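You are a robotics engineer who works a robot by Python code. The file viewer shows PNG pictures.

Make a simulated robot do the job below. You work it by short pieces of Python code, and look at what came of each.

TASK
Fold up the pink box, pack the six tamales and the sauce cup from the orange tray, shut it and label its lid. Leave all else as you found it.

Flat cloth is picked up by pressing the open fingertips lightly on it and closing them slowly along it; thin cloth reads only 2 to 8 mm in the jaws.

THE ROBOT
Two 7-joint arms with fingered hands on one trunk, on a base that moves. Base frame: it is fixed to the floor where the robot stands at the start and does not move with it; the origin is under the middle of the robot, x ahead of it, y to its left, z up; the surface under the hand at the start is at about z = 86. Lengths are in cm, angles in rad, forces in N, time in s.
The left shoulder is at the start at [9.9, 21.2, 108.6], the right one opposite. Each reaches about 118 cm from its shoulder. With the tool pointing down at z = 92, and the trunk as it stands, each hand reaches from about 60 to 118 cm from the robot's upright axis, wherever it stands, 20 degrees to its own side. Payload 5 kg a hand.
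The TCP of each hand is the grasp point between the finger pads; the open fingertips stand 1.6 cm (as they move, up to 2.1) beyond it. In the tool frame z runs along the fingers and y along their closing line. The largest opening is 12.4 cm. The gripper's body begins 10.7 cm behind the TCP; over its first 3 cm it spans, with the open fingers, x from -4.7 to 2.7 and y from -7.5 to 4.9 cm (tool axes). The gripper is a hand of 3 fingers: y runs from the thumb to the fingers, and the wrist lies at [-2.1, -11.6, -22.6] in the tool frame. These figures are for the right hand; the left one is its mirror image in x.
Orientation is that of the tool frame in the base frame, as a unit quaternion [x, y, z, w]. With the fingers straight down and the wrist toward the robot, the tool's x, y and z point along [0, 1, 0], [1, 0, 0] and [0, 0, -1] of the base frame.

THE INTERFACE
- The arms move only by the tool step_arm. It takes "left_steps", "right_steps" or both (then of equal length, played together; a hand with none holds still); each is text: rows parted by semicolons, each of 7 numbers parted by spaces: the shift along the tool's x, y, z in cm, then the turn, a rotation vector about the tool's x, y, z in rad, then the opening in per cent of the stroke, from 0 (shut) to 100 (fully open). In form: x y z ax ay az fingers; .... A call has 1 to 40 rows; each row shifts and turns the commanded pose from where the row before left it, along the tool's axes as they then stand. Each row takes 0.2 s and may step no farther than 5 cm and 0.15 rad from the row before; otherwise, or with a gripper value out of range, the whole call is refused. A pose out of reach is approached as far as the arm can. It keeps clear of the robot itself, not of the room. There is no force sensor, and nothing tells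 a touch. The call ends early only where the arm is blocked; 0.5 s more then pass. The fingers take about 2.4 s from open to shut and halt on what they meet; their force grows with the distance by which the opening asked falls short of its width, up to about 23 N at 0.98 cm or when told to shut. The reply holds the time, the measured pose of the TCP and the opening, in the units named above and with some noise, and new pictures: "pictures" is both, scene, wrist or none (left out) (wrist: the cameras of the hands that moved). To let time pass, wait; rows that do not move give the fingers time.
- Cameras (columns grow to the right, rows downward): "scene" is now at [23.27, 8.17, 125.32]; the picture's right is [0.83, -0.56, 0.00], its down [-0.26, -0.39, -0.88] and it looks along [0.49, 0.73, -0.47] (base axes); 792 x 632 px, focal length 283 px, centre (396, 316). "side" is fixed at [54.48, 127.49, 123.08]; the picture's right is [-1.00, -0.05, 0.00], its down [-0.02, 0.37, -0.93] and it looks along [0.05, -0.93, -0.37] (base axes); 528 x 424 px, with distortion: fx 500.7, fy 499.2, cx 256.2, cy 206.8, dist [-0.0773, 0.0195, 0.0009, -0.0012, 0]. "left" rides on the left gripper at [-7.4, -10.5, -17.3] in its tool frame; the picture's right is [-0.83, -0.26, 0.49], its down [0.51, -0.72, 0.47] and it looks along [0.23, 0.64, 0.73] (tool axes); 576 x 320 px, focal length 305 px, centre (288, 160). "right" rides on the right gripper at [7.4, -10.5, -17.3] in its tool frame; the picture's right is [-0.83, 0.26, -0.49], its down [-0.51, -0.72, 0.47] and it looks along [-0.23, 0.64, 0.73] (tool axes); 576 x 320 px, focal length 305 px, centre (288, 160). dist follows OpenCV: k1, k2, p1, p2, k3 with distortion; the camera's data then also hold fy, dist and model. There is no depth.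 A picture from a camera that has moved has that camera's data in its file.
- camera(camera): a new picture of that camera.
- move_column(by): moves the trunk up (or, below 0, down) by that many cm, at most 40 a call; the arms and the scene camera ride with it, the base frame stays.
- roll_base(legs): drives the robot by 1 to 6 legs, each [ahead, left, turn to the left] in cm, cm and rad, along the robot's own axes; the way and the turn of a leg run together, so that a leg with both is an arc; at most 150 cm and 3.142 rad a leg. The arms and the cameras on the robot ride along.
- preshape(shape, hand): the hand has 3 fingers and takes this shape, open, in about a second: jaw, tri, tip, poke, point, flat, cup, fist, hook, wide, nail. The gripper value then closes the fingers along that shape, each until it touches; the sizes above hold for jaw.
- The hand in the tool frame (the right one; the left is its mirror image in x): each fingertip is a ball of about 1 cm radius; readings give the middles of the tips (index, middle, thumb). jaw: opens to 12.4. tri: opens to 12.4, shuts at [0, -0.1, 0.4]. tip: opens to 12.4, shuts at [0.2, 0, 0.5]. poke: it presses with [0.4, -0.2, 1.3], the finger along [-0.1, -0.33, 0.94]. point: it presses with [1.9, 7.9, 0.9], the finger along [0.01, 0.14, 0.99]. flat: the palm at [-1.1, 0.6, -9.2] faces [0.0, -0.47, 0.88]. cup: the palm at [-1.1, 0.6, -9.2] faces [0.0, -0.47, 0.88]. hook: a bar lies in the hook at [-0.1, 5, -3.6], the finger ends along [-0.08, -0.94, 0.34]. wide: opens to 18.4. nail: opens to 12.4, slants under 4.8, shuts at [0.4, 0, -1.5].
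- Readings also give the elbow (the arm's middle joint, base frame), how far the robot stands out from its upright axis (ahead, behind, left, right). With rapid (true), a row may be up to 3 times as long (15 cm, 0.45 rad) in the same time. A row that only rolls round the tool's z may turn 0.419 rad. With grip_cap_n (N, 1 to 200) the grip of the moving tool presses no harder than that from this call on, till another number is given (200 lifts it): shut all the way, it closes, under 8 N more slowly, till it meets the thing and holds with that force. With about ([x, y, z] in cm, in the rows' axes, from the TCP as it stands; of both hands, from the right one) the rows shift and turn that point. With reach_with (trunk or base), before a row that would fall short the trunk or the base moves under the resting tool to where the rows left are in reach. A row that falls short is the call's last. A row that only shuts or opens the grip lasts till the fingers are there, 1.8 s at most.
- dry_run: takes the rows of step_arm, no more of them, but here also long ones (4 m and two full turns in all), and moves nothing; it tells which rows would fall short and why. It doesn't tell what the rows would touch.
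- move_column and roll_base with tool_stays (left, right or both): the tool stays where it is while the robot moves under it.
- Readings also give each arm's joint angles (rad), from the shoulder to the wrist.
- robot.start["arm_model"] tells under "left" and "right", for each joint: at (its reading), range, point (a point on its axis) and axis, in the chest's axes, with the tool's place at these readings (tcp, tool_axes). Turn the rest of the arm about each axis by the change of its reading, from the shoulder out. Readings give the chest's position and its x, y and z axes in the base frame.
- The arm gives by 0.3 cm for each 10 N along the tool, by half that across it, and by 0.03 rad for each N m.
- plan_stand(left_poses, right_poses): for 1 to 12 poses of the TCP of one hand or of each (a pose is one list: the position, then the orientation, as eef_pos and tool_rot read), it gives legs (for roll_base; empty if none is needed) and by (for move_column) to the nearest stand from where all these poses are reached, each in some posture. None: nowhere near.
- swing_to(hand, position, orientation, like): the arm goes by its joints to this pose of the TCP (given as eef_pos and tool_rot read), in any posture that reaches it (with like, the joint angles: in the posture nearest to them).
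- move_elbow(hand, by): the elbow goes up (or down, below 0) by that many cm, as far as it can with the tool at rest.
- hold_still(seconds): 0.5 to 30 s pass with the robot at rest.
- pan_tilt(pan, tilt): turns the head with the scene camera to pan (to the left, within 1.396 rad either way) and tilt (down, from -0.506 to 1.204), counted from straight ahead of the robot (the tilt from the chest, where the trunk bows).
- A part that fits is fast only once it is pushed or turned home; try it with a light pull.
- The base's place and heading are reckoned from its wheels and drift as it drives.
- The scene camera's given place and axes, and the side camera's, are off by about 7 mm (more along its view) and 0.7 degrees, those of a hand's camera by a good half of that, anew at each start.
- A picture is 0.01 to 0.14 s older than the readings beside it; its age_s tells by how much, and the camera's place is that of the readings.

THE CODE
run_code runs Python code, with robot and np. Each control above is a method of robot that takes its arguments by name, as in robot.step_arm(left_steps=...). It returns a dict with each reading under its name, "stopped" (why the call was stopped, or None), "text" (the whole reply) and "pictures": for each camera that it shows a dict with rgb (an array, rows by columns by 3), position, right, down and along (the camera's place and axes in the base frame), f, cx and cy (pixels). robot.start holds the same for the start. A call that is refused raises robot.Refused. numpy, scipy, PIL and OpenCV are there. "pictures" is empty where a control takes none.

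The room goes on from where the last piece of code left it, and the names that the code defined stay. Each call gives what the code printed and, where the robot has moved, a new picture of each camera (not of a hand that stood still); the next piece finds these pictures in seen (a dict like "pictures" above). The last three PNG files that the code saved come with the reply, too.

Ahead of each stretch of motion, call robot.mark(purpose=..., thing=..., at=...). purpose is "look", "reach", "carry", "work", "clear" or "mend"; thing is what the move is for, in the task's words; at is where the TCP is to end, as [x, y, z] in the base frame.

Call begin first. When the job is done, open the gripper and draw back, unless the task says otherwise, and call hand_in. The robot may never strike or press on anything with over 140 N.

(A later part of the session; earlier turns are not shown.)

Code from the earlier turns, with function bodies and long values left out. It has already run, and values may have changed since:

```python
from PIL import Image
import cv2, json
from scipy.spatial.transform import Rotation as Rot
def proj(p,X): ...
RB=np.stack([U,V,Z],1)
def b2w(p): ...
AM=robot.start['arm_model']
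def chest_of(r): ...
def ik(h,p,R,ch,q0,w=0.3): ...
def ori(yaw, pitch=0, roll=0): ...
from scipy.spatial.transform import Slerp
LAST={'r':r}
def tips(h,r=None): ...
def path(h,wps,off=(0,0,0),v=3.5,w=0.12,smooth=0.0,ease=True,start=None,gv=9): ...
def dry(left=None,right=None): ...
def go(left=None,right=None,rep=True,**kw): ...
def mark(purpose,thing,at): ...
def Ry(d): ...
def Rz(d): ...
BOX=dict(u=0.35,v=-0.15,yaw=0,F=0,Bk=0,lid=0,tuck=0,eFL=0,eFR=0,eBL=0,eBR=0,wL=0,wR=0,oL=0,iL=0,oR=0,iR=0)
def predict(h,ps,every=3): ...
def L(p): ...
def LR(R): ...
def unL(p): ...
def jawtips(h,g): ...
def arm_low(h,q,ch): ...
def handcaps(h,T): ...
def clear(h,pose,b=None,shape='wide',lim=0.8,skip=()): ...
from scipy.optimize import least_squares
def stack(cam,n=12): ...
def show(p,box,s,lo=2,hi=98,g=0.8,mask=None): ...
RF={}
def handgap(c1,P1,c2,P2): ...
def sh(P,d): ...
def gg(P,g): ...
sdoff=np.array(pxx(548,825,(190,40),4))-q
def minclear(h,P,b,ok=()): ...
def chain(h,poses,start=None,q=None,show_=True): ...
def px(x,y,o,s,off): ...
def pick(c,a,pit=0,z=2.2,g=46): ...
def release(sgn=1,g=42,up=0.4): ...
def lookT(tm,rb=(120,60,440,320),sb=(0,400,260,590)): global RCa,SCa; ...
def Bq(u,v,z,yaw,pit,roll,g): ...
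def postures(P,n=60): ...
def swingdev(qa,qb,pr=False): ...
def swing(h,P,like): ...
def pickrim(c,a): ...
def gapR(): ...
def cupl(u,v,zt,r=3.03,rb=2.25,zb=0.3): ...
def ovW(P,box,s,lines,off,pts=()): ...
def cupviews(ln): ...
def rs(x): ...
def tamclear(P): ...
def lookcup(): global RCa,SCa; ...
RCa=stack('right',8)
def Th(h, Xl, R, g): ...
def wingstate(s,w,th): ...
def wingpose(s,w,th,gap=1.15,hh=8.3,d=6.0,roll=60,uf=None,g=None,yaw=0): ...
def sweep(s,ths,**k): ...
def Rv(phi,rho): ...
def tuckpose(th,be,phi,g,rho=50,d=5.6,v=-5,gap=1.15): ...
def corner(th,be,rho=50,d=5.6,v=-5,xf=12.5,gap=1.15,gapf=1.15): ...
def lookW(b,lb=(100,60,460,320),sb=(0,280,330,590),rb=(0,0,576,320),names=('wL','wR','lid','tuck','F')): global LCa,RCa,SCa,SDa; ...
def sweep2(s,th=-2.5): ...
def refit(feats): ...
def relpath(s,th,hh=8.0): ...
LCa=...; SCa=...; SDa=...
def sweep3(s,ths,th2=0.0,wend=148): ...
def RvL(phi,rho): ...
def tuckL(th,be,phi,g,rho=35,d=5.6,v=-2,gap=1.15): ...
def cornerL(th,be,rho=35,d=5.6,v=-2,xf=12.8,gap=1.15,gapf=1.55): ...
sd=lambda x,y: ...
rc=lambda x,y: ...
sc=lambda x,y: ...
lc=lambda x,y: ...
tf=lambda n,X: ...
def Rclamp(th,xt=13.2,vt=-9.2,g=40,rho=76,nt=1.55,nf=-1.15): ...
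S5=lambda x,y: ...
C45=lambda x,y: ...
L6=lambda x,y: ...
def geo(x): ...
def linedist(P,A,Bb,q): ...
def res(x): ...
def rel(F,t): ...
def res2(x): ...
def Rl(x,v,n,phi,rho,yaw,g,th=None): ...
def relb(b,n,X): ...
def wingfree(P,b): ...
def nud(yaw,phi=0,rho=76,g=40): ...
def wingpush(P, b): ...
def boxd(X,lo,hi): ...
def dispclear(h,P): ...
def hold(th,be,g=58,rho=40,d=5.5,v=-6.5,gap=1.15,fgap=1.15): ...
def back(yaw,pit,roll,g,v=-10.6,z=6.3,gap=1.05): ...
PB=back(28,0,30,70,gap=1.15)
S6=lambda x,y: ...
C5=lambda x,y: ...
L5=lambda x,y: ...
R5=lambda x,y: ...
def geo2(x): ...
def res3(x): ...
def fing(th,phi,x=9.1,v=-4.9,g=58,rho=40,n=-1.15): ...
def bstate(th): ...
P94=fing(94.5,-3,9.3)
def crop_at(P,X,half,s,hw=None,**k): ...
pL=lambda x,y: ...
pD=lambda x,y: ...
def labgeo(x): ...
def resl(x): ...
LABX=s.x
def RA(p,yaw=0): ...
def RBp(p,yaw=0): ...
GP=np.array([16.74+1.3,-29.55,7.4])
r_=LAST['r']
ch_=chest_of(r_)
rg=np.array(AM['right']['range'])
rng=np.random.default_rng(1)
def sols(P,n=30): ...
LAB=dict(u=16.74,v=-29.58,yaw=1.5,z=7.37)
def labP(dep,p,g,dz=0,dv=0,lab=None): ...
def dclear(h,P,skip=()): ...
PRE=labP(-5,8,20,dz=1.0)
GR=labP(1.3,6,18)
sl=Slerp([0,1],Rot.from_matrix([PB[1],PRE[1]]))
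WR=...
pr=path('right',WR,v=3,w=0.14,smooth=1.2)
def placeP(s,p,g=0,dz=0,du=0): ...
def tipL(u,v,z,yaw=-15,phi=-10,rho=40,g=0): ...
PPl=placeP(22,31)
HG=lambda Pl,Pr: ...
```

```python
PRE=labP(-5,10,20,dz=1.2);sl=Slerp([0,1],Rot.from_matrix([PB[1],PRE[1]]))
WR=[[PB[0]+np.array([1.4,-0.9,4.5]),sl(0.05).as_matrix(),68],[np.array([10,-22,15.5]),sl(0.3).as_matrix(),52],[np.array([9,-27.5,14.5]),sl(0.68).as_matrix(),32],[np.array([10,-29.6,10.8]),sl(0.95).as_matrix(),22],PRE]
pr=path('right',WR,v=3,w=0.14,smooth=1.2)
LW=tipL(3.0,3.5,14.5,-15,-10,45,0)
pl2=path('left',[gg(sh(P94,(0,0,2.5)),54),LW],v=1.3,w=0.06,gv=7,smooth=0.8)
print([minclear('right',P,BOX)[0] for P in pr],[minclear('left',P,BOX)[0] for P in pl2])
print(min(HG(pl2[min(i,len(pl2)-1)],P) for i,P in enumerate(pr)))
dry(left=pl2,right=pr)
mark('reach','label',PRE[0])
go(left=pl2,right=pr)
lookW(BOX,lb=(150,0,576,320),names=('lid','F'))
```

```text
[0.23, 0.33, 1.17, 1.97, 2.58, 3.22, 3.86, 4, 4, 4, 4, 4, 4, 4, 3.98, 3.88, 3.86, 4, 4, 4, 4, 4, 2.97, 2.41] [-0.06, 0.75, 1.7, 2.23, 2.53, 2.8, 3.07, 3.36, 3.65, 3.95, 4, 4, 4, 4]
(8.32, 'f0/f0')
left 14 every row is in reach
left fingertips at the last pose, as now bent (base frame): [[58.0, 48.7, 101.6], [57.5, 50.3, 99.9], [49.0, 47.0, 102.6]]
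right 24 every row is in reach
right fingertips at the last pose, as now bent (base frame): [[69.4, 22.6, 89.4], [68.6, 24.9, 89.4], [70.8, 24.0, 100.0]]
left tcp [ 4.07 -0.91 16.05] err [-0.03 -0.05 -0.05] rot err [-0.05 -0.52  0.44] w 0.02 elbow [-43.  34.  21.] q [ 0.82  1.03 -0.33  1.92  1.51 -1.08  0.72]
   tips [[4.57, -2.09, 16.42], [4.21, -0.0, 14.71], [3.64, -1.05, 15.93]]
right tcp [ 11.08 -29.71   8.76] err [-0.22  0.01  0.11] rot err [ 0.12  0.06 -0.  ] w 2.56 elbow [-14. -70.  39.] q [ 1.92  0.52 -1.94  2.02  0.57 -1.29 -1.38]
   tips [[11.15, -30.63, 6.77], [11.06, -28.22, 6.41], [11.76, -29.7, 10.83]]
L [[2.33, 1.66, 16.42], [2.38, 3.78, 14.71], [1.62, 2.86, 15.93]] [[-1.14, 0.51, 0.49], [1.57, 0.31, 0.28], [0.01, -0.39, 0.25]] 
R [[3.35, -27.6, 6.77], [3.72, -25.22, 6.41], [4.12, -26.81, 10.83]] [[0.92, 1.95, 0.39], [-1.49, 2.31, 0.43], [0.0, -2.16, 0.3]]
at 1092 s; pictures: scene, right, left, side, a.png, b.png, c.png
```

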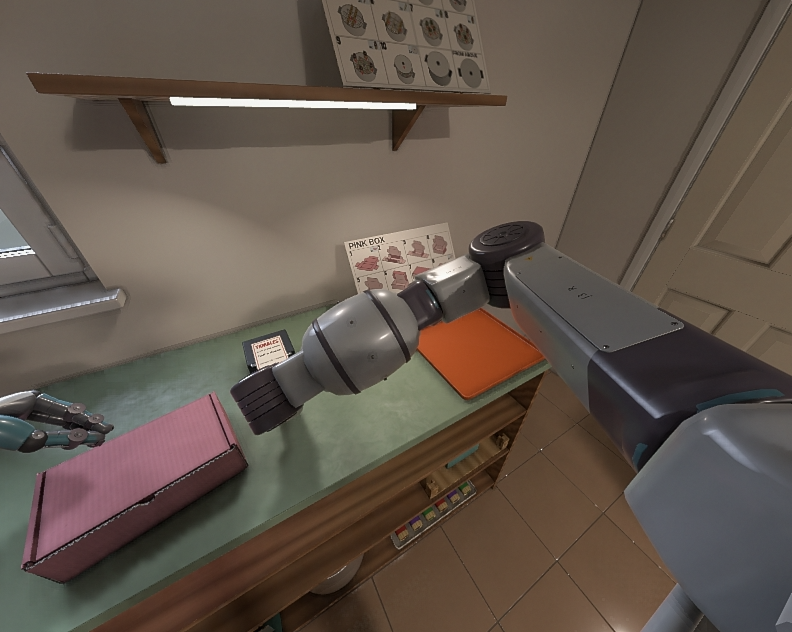

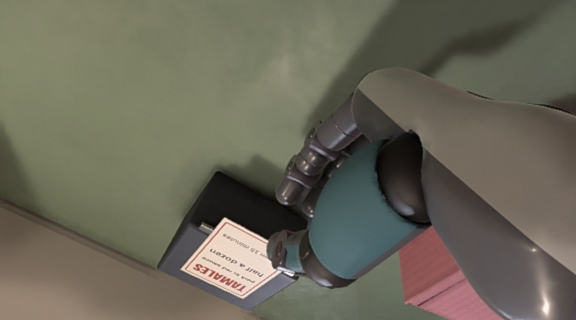

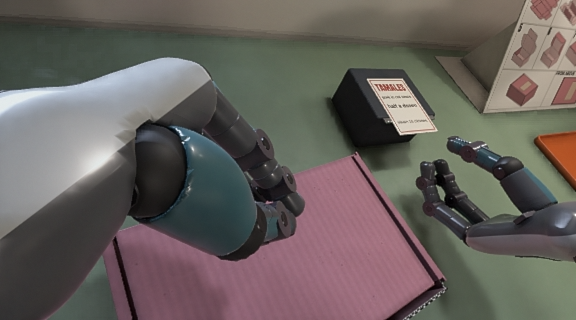

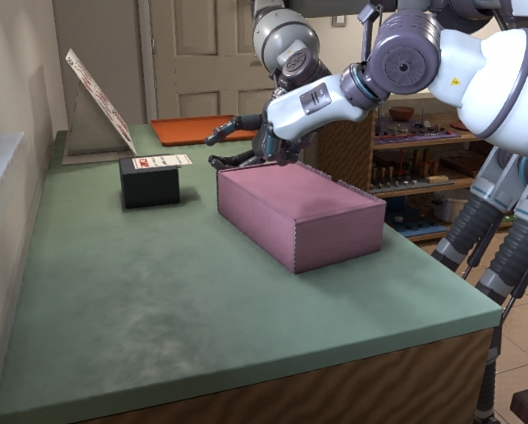

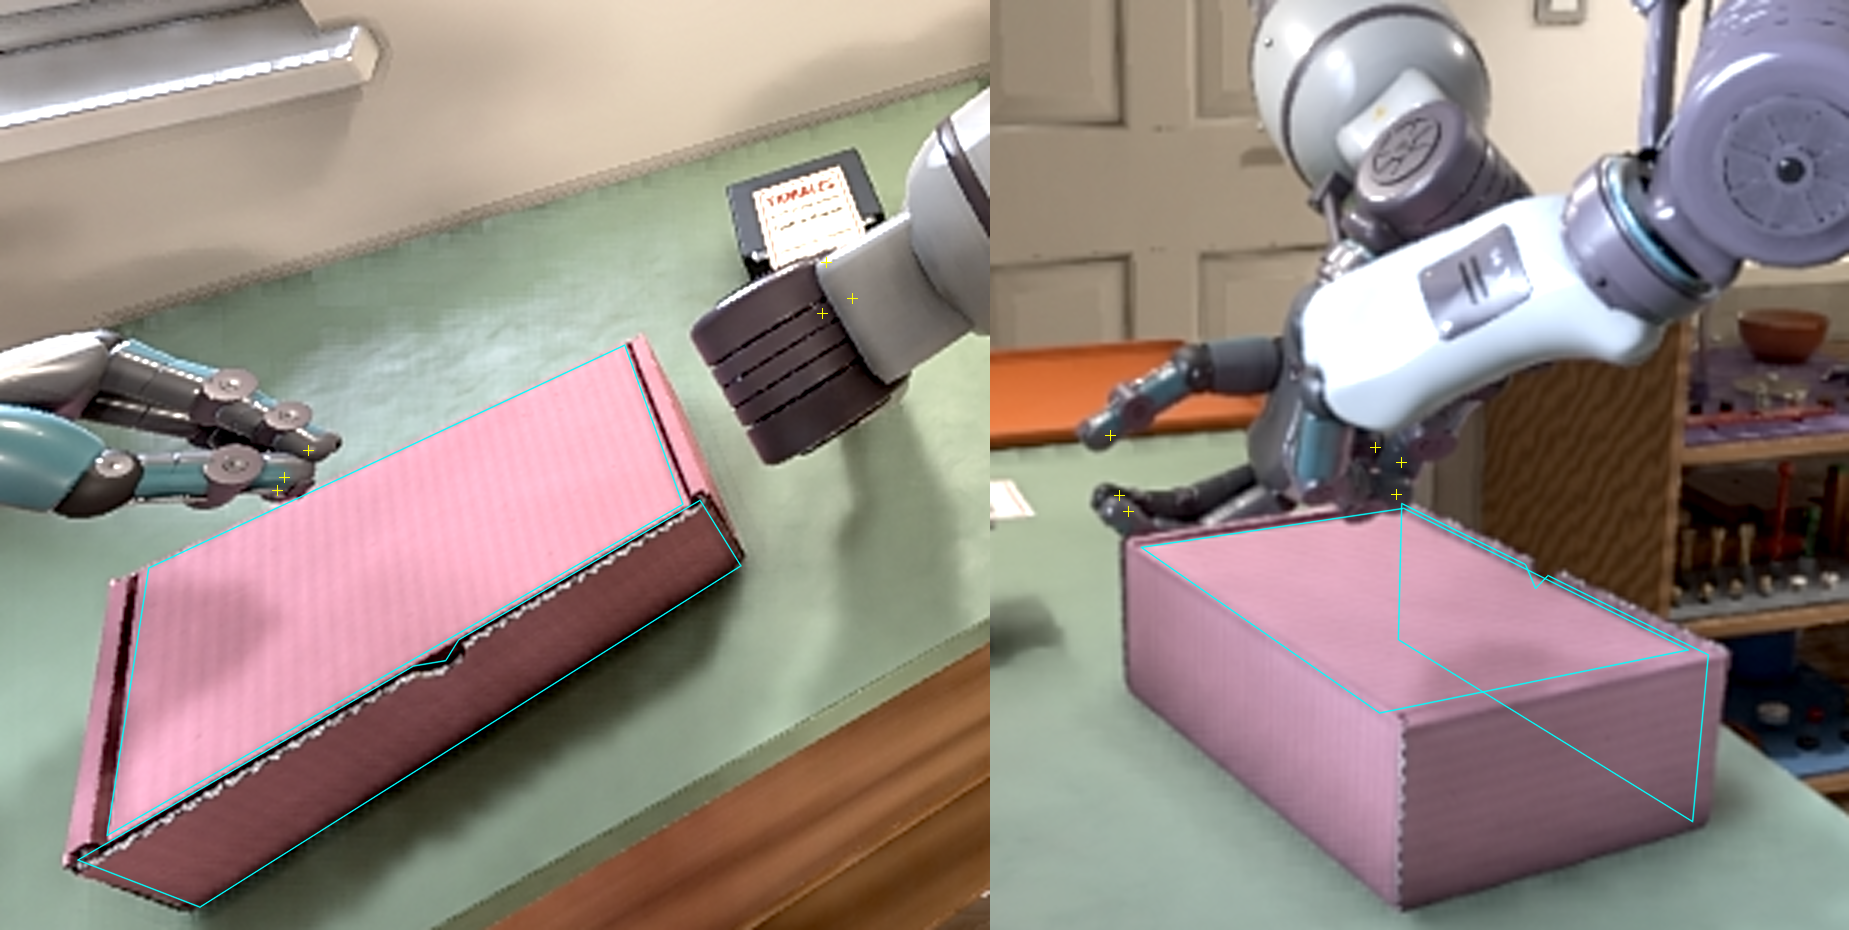

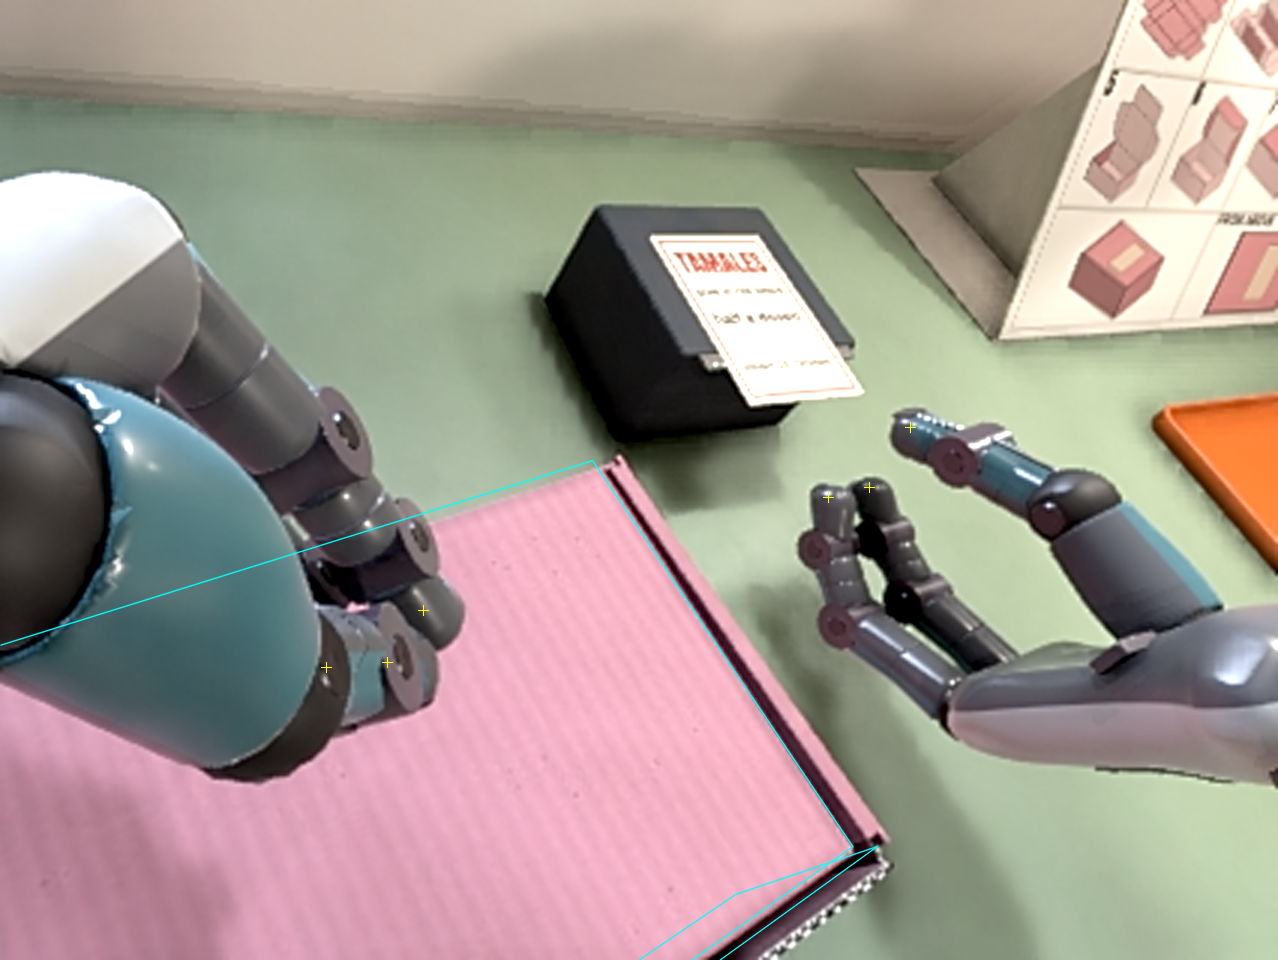

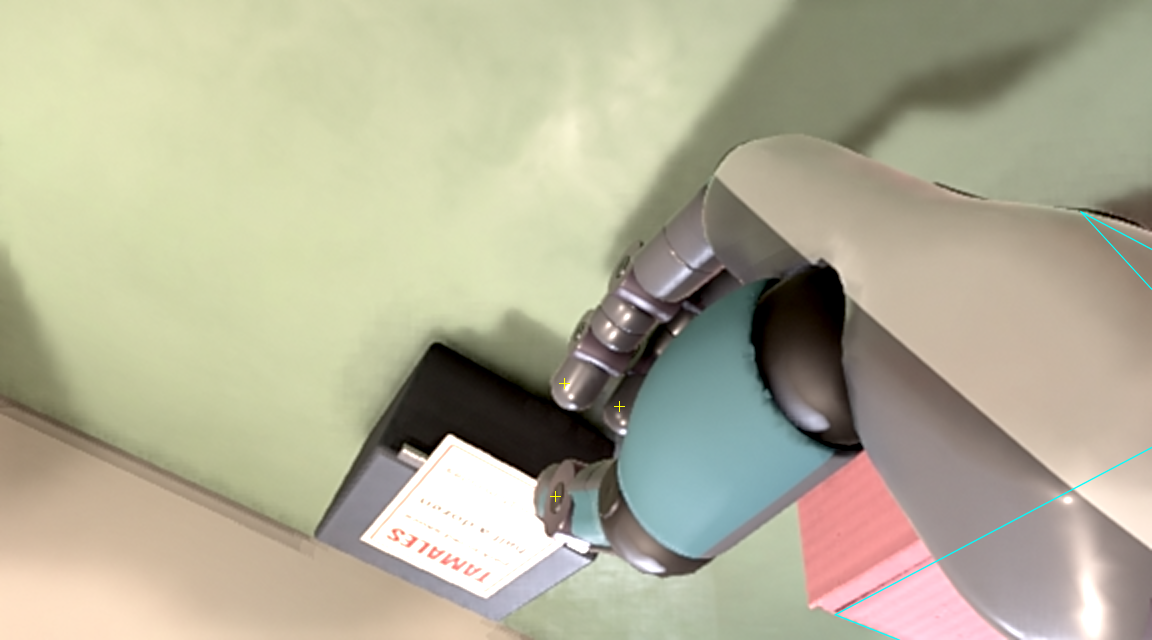

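```python
RF['preL'],RF['preR'],RF['preD'],RF['preS']=LCa,RCa,SDa,SCa
def labl(lab,ll=11.56,lw=7.71):
    o=np.array([lab['u'],lab['v'],lab['z']]);Q=Rz(lab['yaw'])@Ry(lab.get('pit',0));return [unL(o+Q@np.array(x)) for x in ((0,lw/2,0),(ll,lw/2,0),(ll,-lw/2,0),(0,-lw/2,0),(0,lw/2,0))]
tp=[unL(t) for t in tips('right')]
def ov2(P,box,s,lines,name=None,pts=(),off=(0,0)):
    im=show(P,box,s,lo=1,hi=99.7).copy()
    f=lambda X:(proj(P,b2w(L(np.array(X,float))))+np.array(off)-np.array(box[:2])+0.5)*s-0.5
    for ln in lines:
        q=np.array([f(X) for X in ln]);cv2.polylines(im,[(q*8).astype(np.int32)],False,(0,255,255),1,cv2.LINE_AA,3)
    for X in pts:
        q=f(X);cv2.drawMarker(im,(int(q[0]),int(q[1])),(255,255,0),cv2.MARKER_CROSS,11,1)
    if name: Image.fromarray(im).save(name)
    return im
ov2(SDa,(110,110,260,215),8,[labl(LAB)],name='a.png',pts=tp,off=sdoff)
ov2(LCa,(320,55,490,205),7,[labl(LAB)],name='b.png',pts=tp,off=(-6,-8))
ov2(RCa,(150,160,340,320),6,[labl(LAB)],name='c.png',pts=tp,off=(-1.5,-4));
```

```text
at 1092 s; pictures: a.png, b.png, c.png
```

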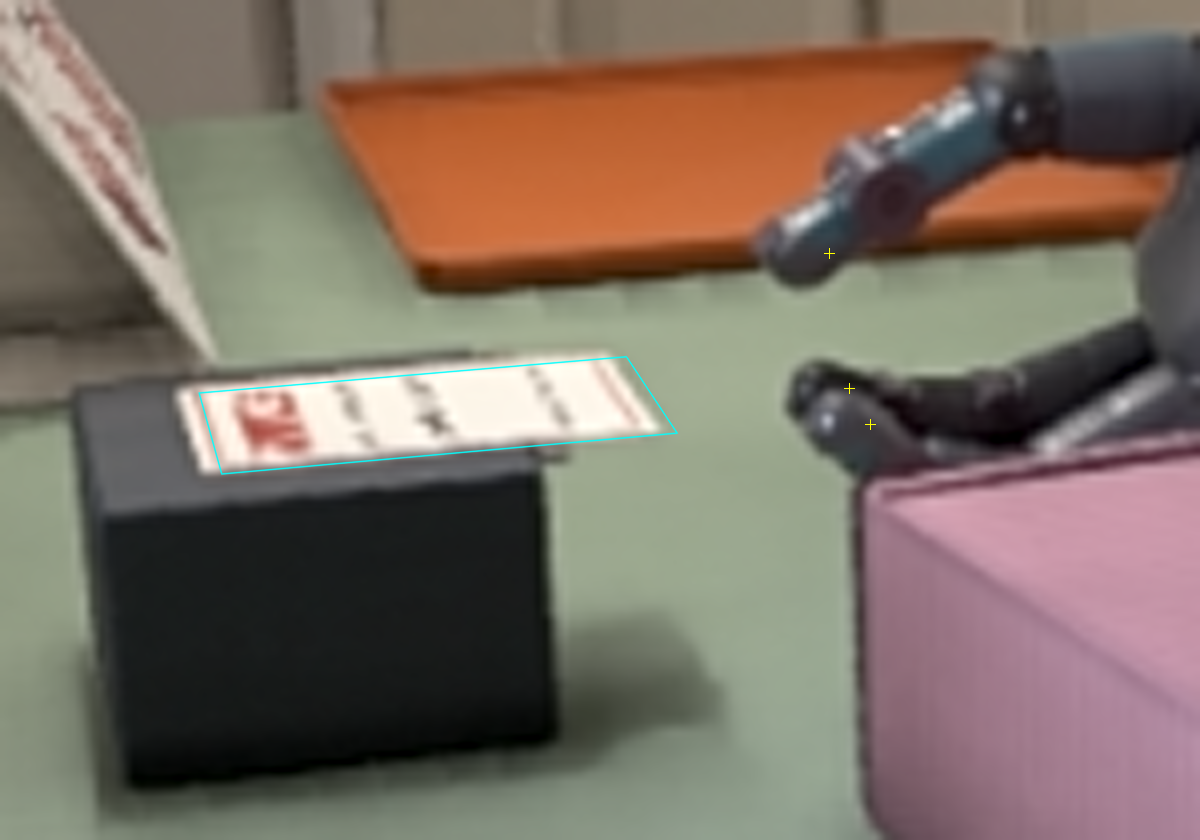

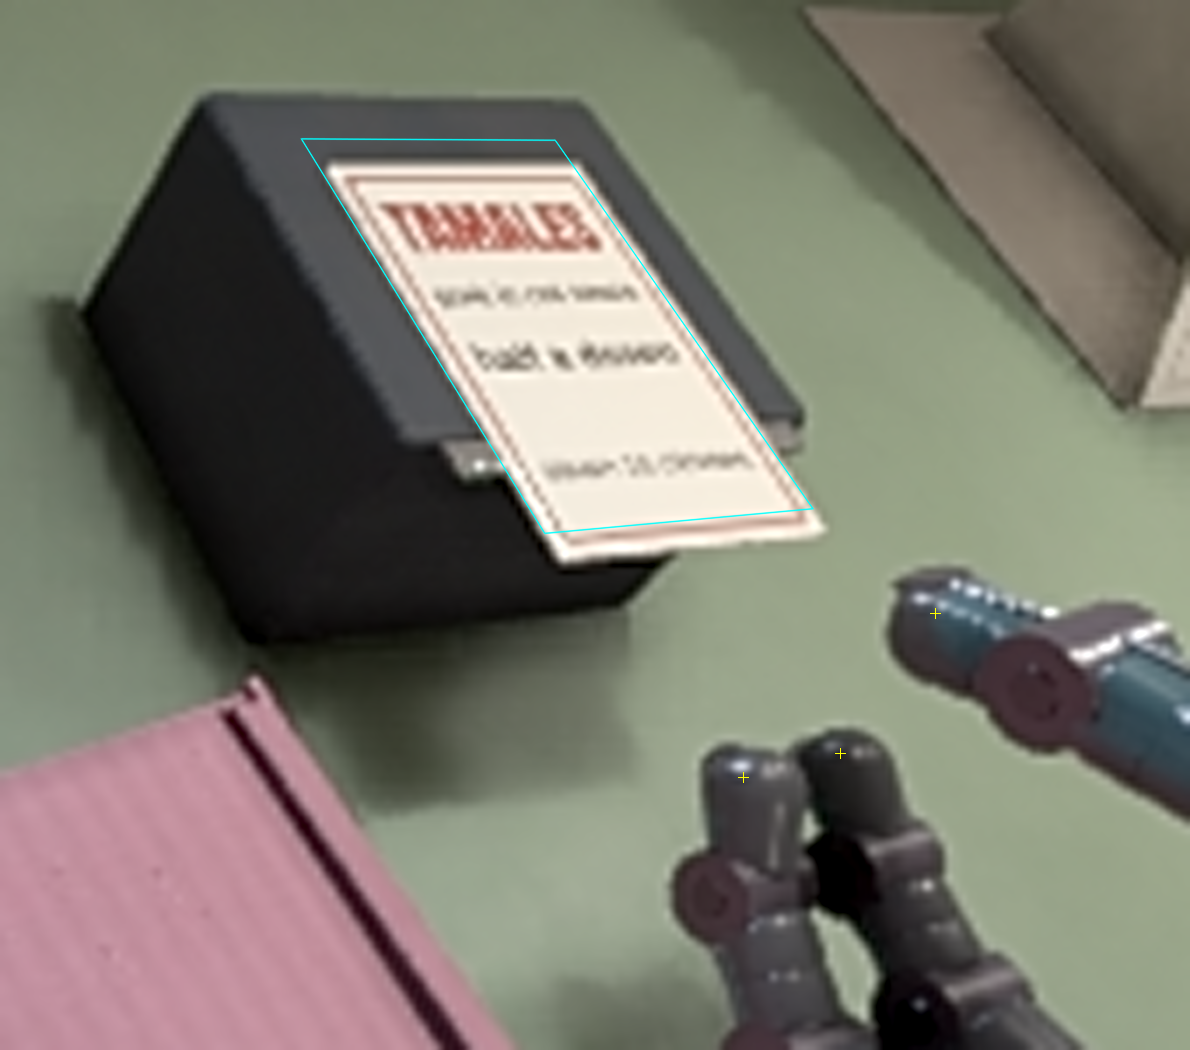

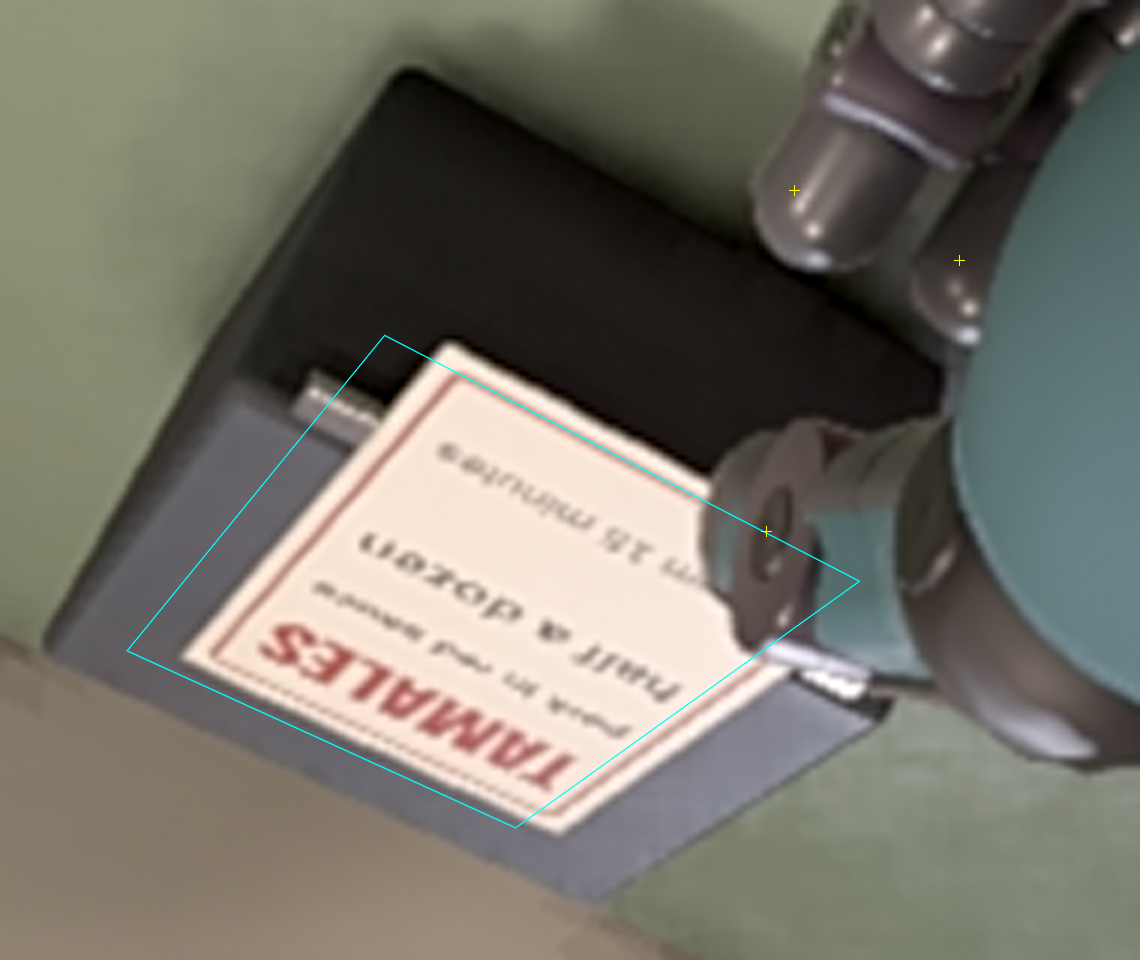

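```python
qD=lambda x,y:np.array(px(x,y,(110,110),8,sdoff));qL=lambda x,y:np.array(px(x,y,(320,55),7,(-6,-8)));qR=lambda x,y:np.array(px(x,y,(150,160),6,(-1.5,-4)))
tR=tips('right')
def resl2(x):
    u,v,yaw,h,ll,lw,ov_,bl,bw=x[:9];G_=labgeo(x);r=[];z0=x[15]
    for P,o,f,ob,tq,w in ((SDa,x[9:11],qD,[((ll,lw/2),(202,472)),((ll,-lw/2),(175,390)),((0,-lw/2),(608,352)),((0,lw/2),(660,430)),((ov_+bl,bw/2,z0),(126,789)),((ov_,bw/2,z0),(560,744)),((ov_+bl,bw/2),(104,518)),((ov_,bw/2),(543,473))],[(823,390),(842,424),(803,248)],1),
        (LCa,x[11:13],qL,[((ll,lw/2),(325,163)),((ll,-lw/2),(580,163)),((0,-lw/2),(827,532)),((0,lw/2),(562,564)),((ov_+bl,bw/2),(201,91)),((ov_+bl,-bw/2),(582,98)),((ov_,-bw/2),(809,417)),((ov_,bw/2),(403,443)),((ov_,bw/2,z0),(252,647)),((ov_+bl,bw/2,z0),(80,315)),((ov_,-bw/2,z0),(627,607))],[(843,775),(752,792),(938,627)],0.8),
        (RCa,x[13:15],qR,[((0,-lw/2),(447,340)),((ll,-lw/2),(180,656)),((ll,lw/2),(560,835)),((ov_,-bw/2,z0),(405,61)),((ov_,-bw/2),(235,385)),((ov_+bl,-bw/2),(39,646)),((ov_+bl,bw/2),(590,906)),((ov_,bw/2),(892,712))],[(820,205),(975,282),(786,525)],0.6)):
        for a,q in ob: r+=list(w*(proj(P,b2w(G_(*a)))+o-f(*q)))
        for t,q in zip(tR,tq): r+=list(w*(proj(P,b2w(t))+o-f(*q)))
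    return np.r_[r,0.1*x[9:15],2*z0]
s=least_squares(resl2,list(LABX[:9])+[0]*7);print(s.x.round(2));print(s.fun.round(1))
```

```text
[ 16.39 -29.35   1.22   7.31  11.57   7.56   3.33  10.72  11.51  -3.96   0.     2.23   2.13   4.56   1.43   0.05]
[ 0.1  0.5  0.8  0.8  0.2  1.  -0.2  0.7  1.  -0.8 -0.3 -0.9  0.3 -1.3 -0.2 -0.5 -0.6 -0.2 -0.4  0.1 -0.7  0.6 -0.9  0.2 -1.4  0.4 -0.2  0.8 -0.3 -0.2  0.2
 -0.2 -0.2  0.  -0.1  0.2  0.7 -0.1 -0.5 -0.1 -0.2 -0.6 -1.   0.1  1.5 -0.8  0.8 -0.   1.5  0.2 -0.3 -0.2 -0.5 -0.1 -0.4 -0.5  0.3 -1.2 -0.7 -0.1 -0.9  1.3
 -0.1  0.4  0.3  0.7  0.2 -0.6  1.2 -1.3  0.8  1.5 -0.4  0.   0.2  0.2  0.5  0.1  0.1]
at 1092 s; pictures: none, as the robot has not moved
```

```python
LAB=dict(u=16.39,v=-29.35,yaw=1.2,z=7.31)
ce=np.array([0.12,0,-0.1])
ad=lambda P,d:[P[0]+np.array(d,float),P[1],P[2]]
G0=ad(labP(-1.6,9,20,dz=0.15),ce);GR=ad(labP(1.35,9,20),ce)
print(clear('right',GR,BOX,shape='jaw',lim=3),dclear('right',GR))
mark('reach','label',GR[0])
go(right=path('right',[G0,GR],v=1.3,smooth=0.5))
SDa=stack('side',8);LCa=stack('left',8);RCa=stack('right',8);tp=[unL(t) for t in tips('right')]
ov2(SDa,(110,110,260,215),8,[labl(LAB)],name='a.png',pts=tp,off=(0.92,0.3))
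ov2(LCa,(320,55,490,205),7,[labl(LAB)],name='b.png',pts=tp,off=(-3.8,-5.9))
ov2(RCa,(150,130,360,320),5,[labl(LAB)],name='c.png',pts=tp,off=(3,-2.6));
```

```text
{'f0-table': 0.97, 'f1-table': 0.97} (1.12, 'th2-label')
right tcp [ 17.35 -29.31   7.35] err [-0.06  0.02  0.07] rot err [0.34 0.04 0.22] w 2.36 elbow [-13. -68.  39.] q [ 1.91  0.48 -1.94  1.85  0.57 -1.19 -1.44]
   tips [[17.48, -30.14, 5.06], [17.44, -27.69, 5.11], [18.07, -29.32, 9.49]]
at 1094 s; pictures: scene, right, side, a.png, b.png, c.png
```

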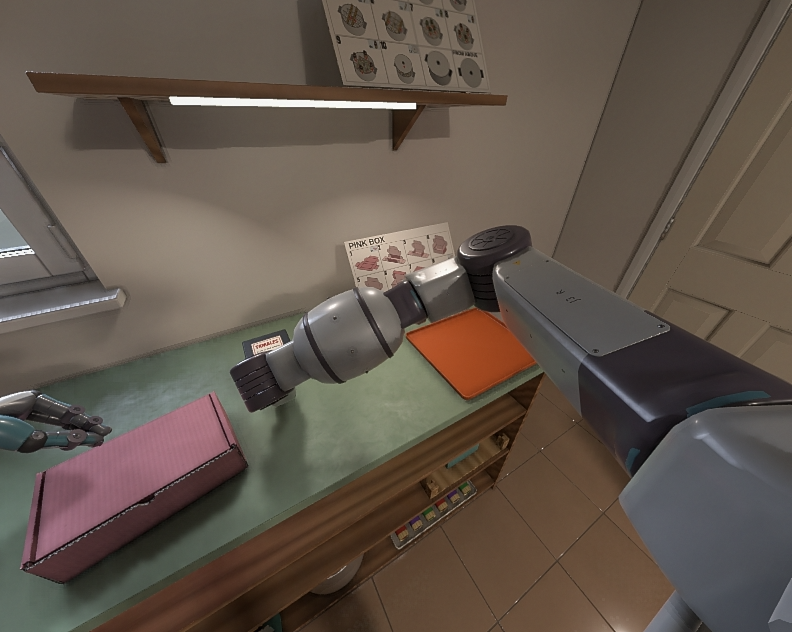

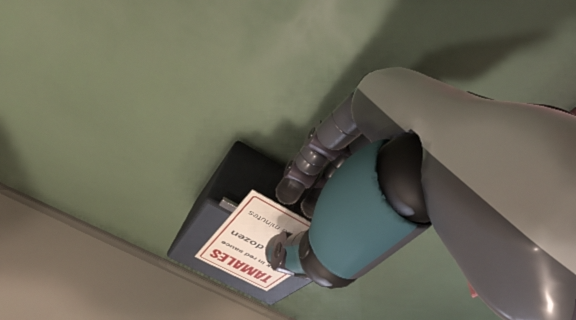

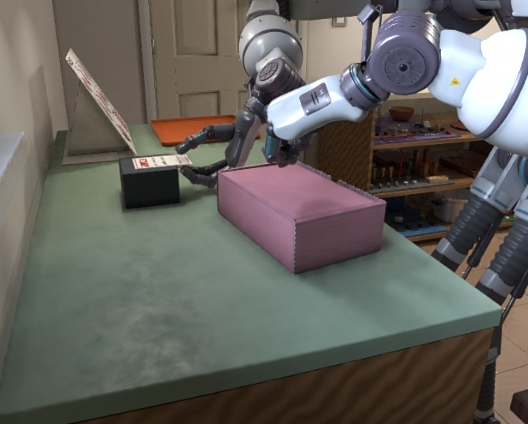

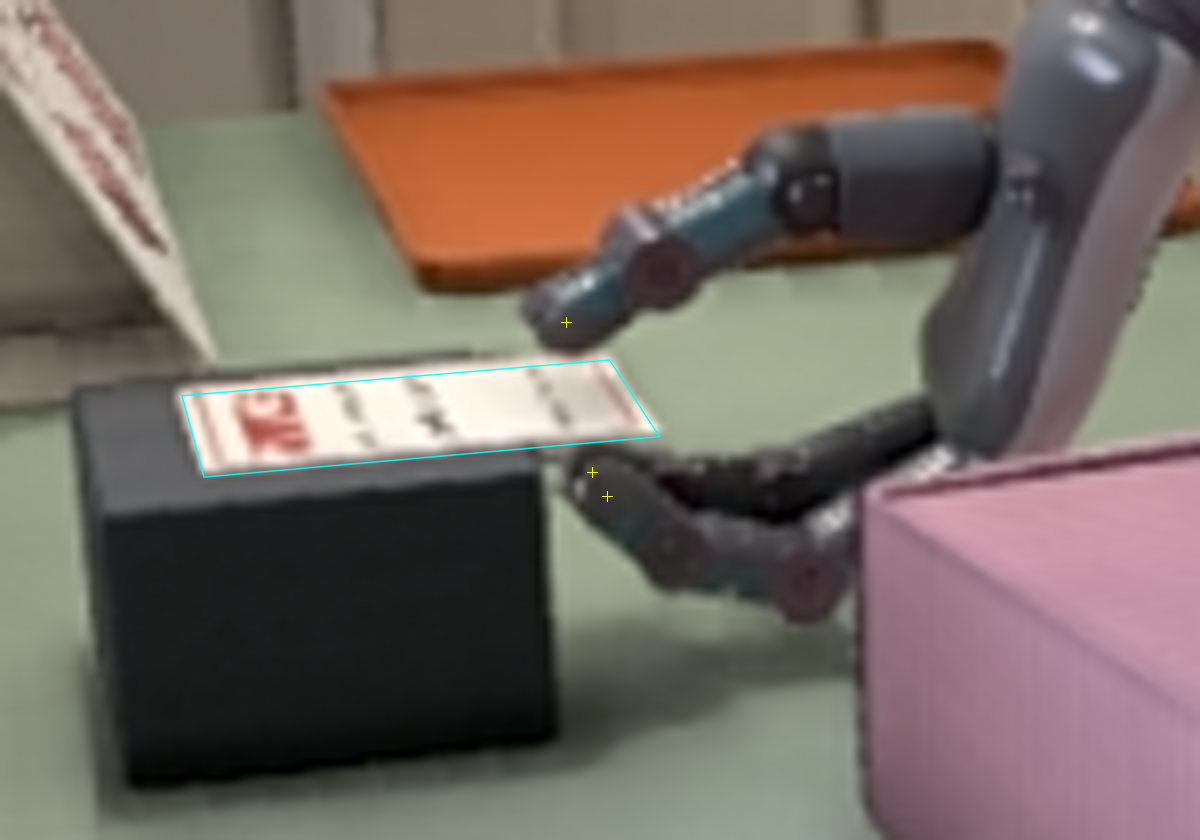

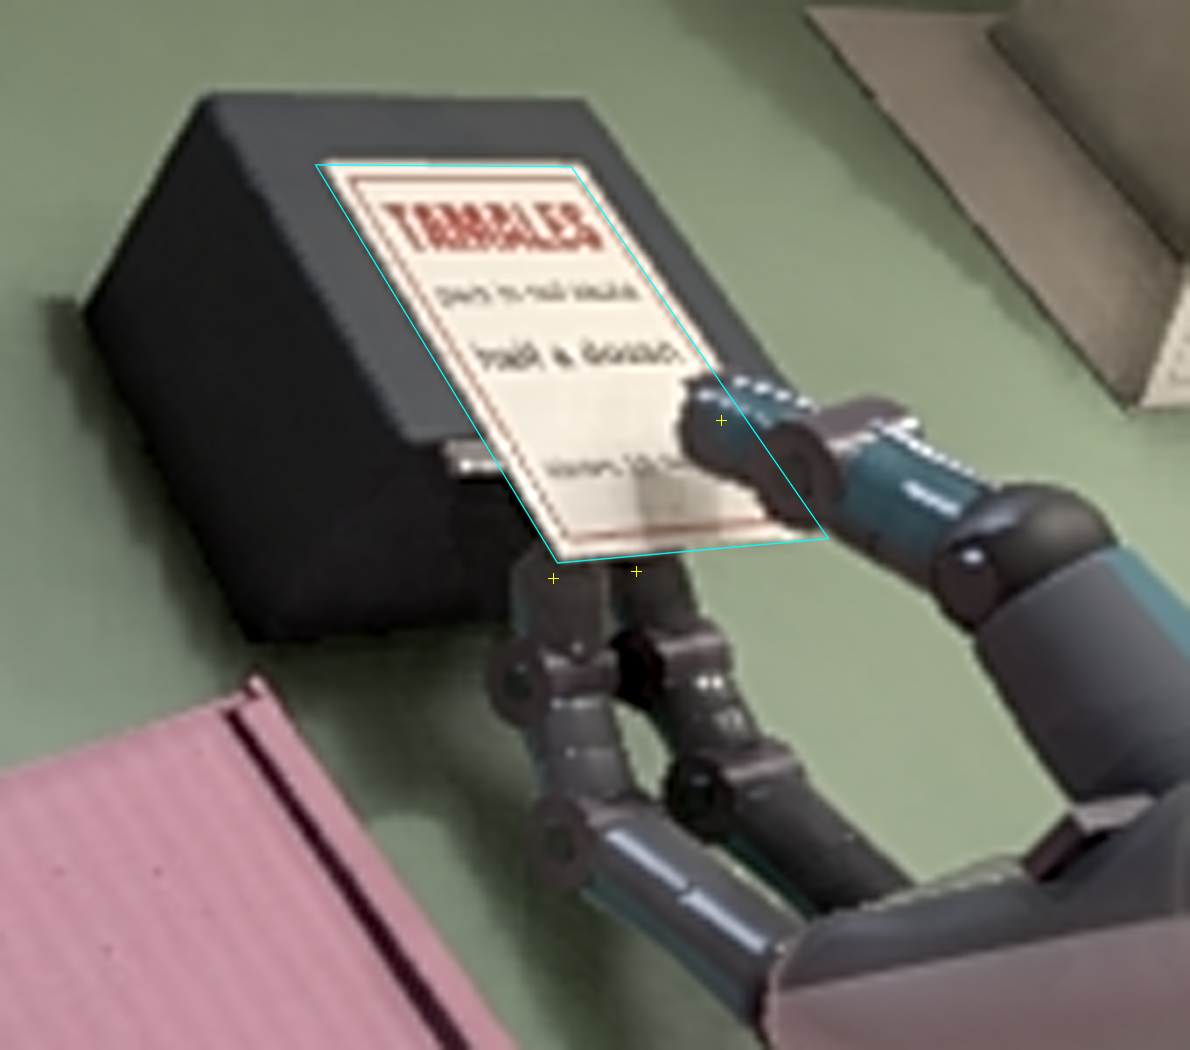

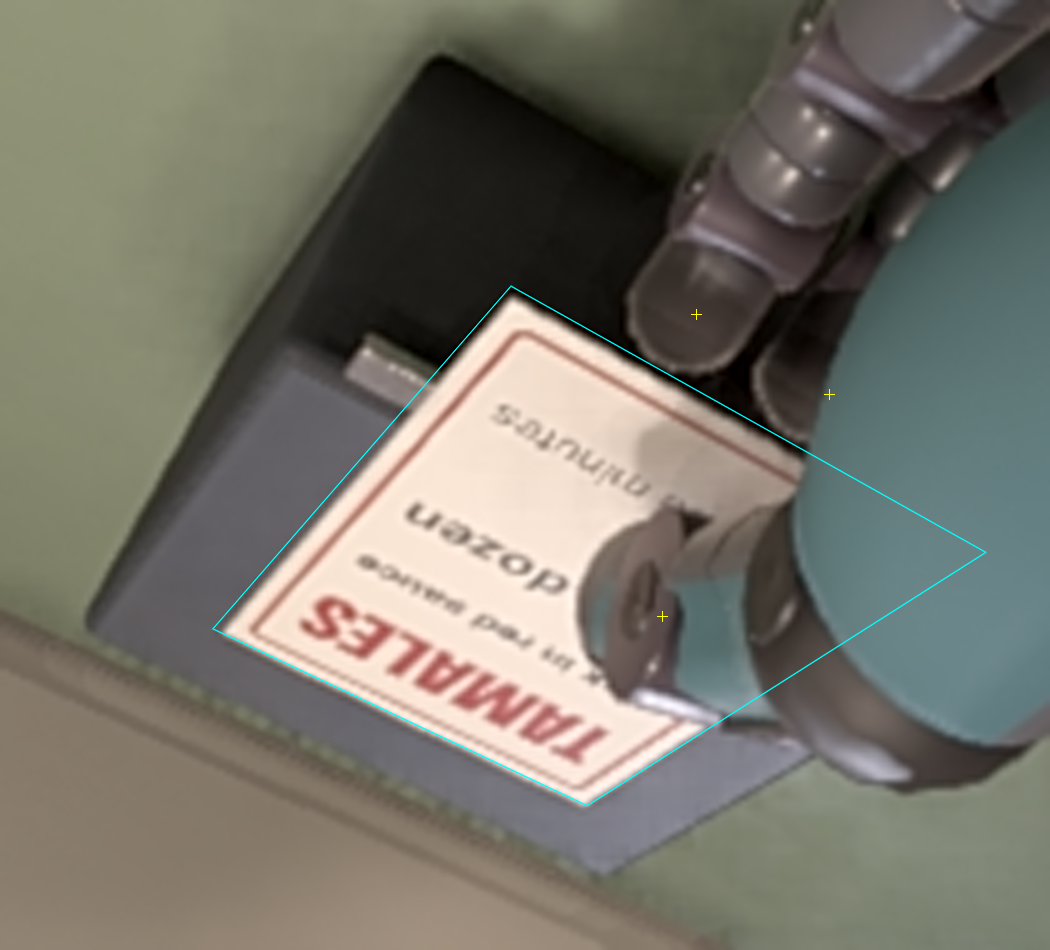

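```python
def lookLab(lab=None):
    global SDa,LCa,RCa
    SDa=stack('side',8);LCa=stack('left',8);RCa=stack('right',8);tp=[unL(t) for t in tips('right')];ln=[labl(lab or LAB)]
    ov2(SDa,(110,100,260,215),8,ln,name='a.png',pts=tp,off=(0.92,0.3))
    ov2(LCa,(320,45,510,205),6,ln,name='b.png',pts=tp,off=(-3.8,-5.9))
    ov2(RCa,(150,130,360,320),5,ln,name='c.png',pts=tp,off=(3,-2.6));print(LAST['r']['right_fingertips'])
mark('reach','label',GR[0])
go(right=[gg(GR,10),gg(GR,0),gg(GR,0)],grip_cap_n=8)
lookLab()
```

```text
right tcp [ 17.36 -29.28   7.39] err [-0.05  0.05  0.11] rot err [ 0.26 -0.13  0.27] w 0.0 elbow [-13. -68.  39.] q [ 1.91  0.48 -1.94  1.85  0.57 -1.18 -1.44]
   tips [[17.71, -30.08, 6.65], [17.61, -27.67, 6.63], [17.85, -29.24, 8.45]]
[[0.81, 0.68, 0.44], [-1.6, 0.71, 0.4], [-0.03, -1.12, 0.32]]
at 1097 s; pictures: scene, right, side, a.png, b.png, c.png
```

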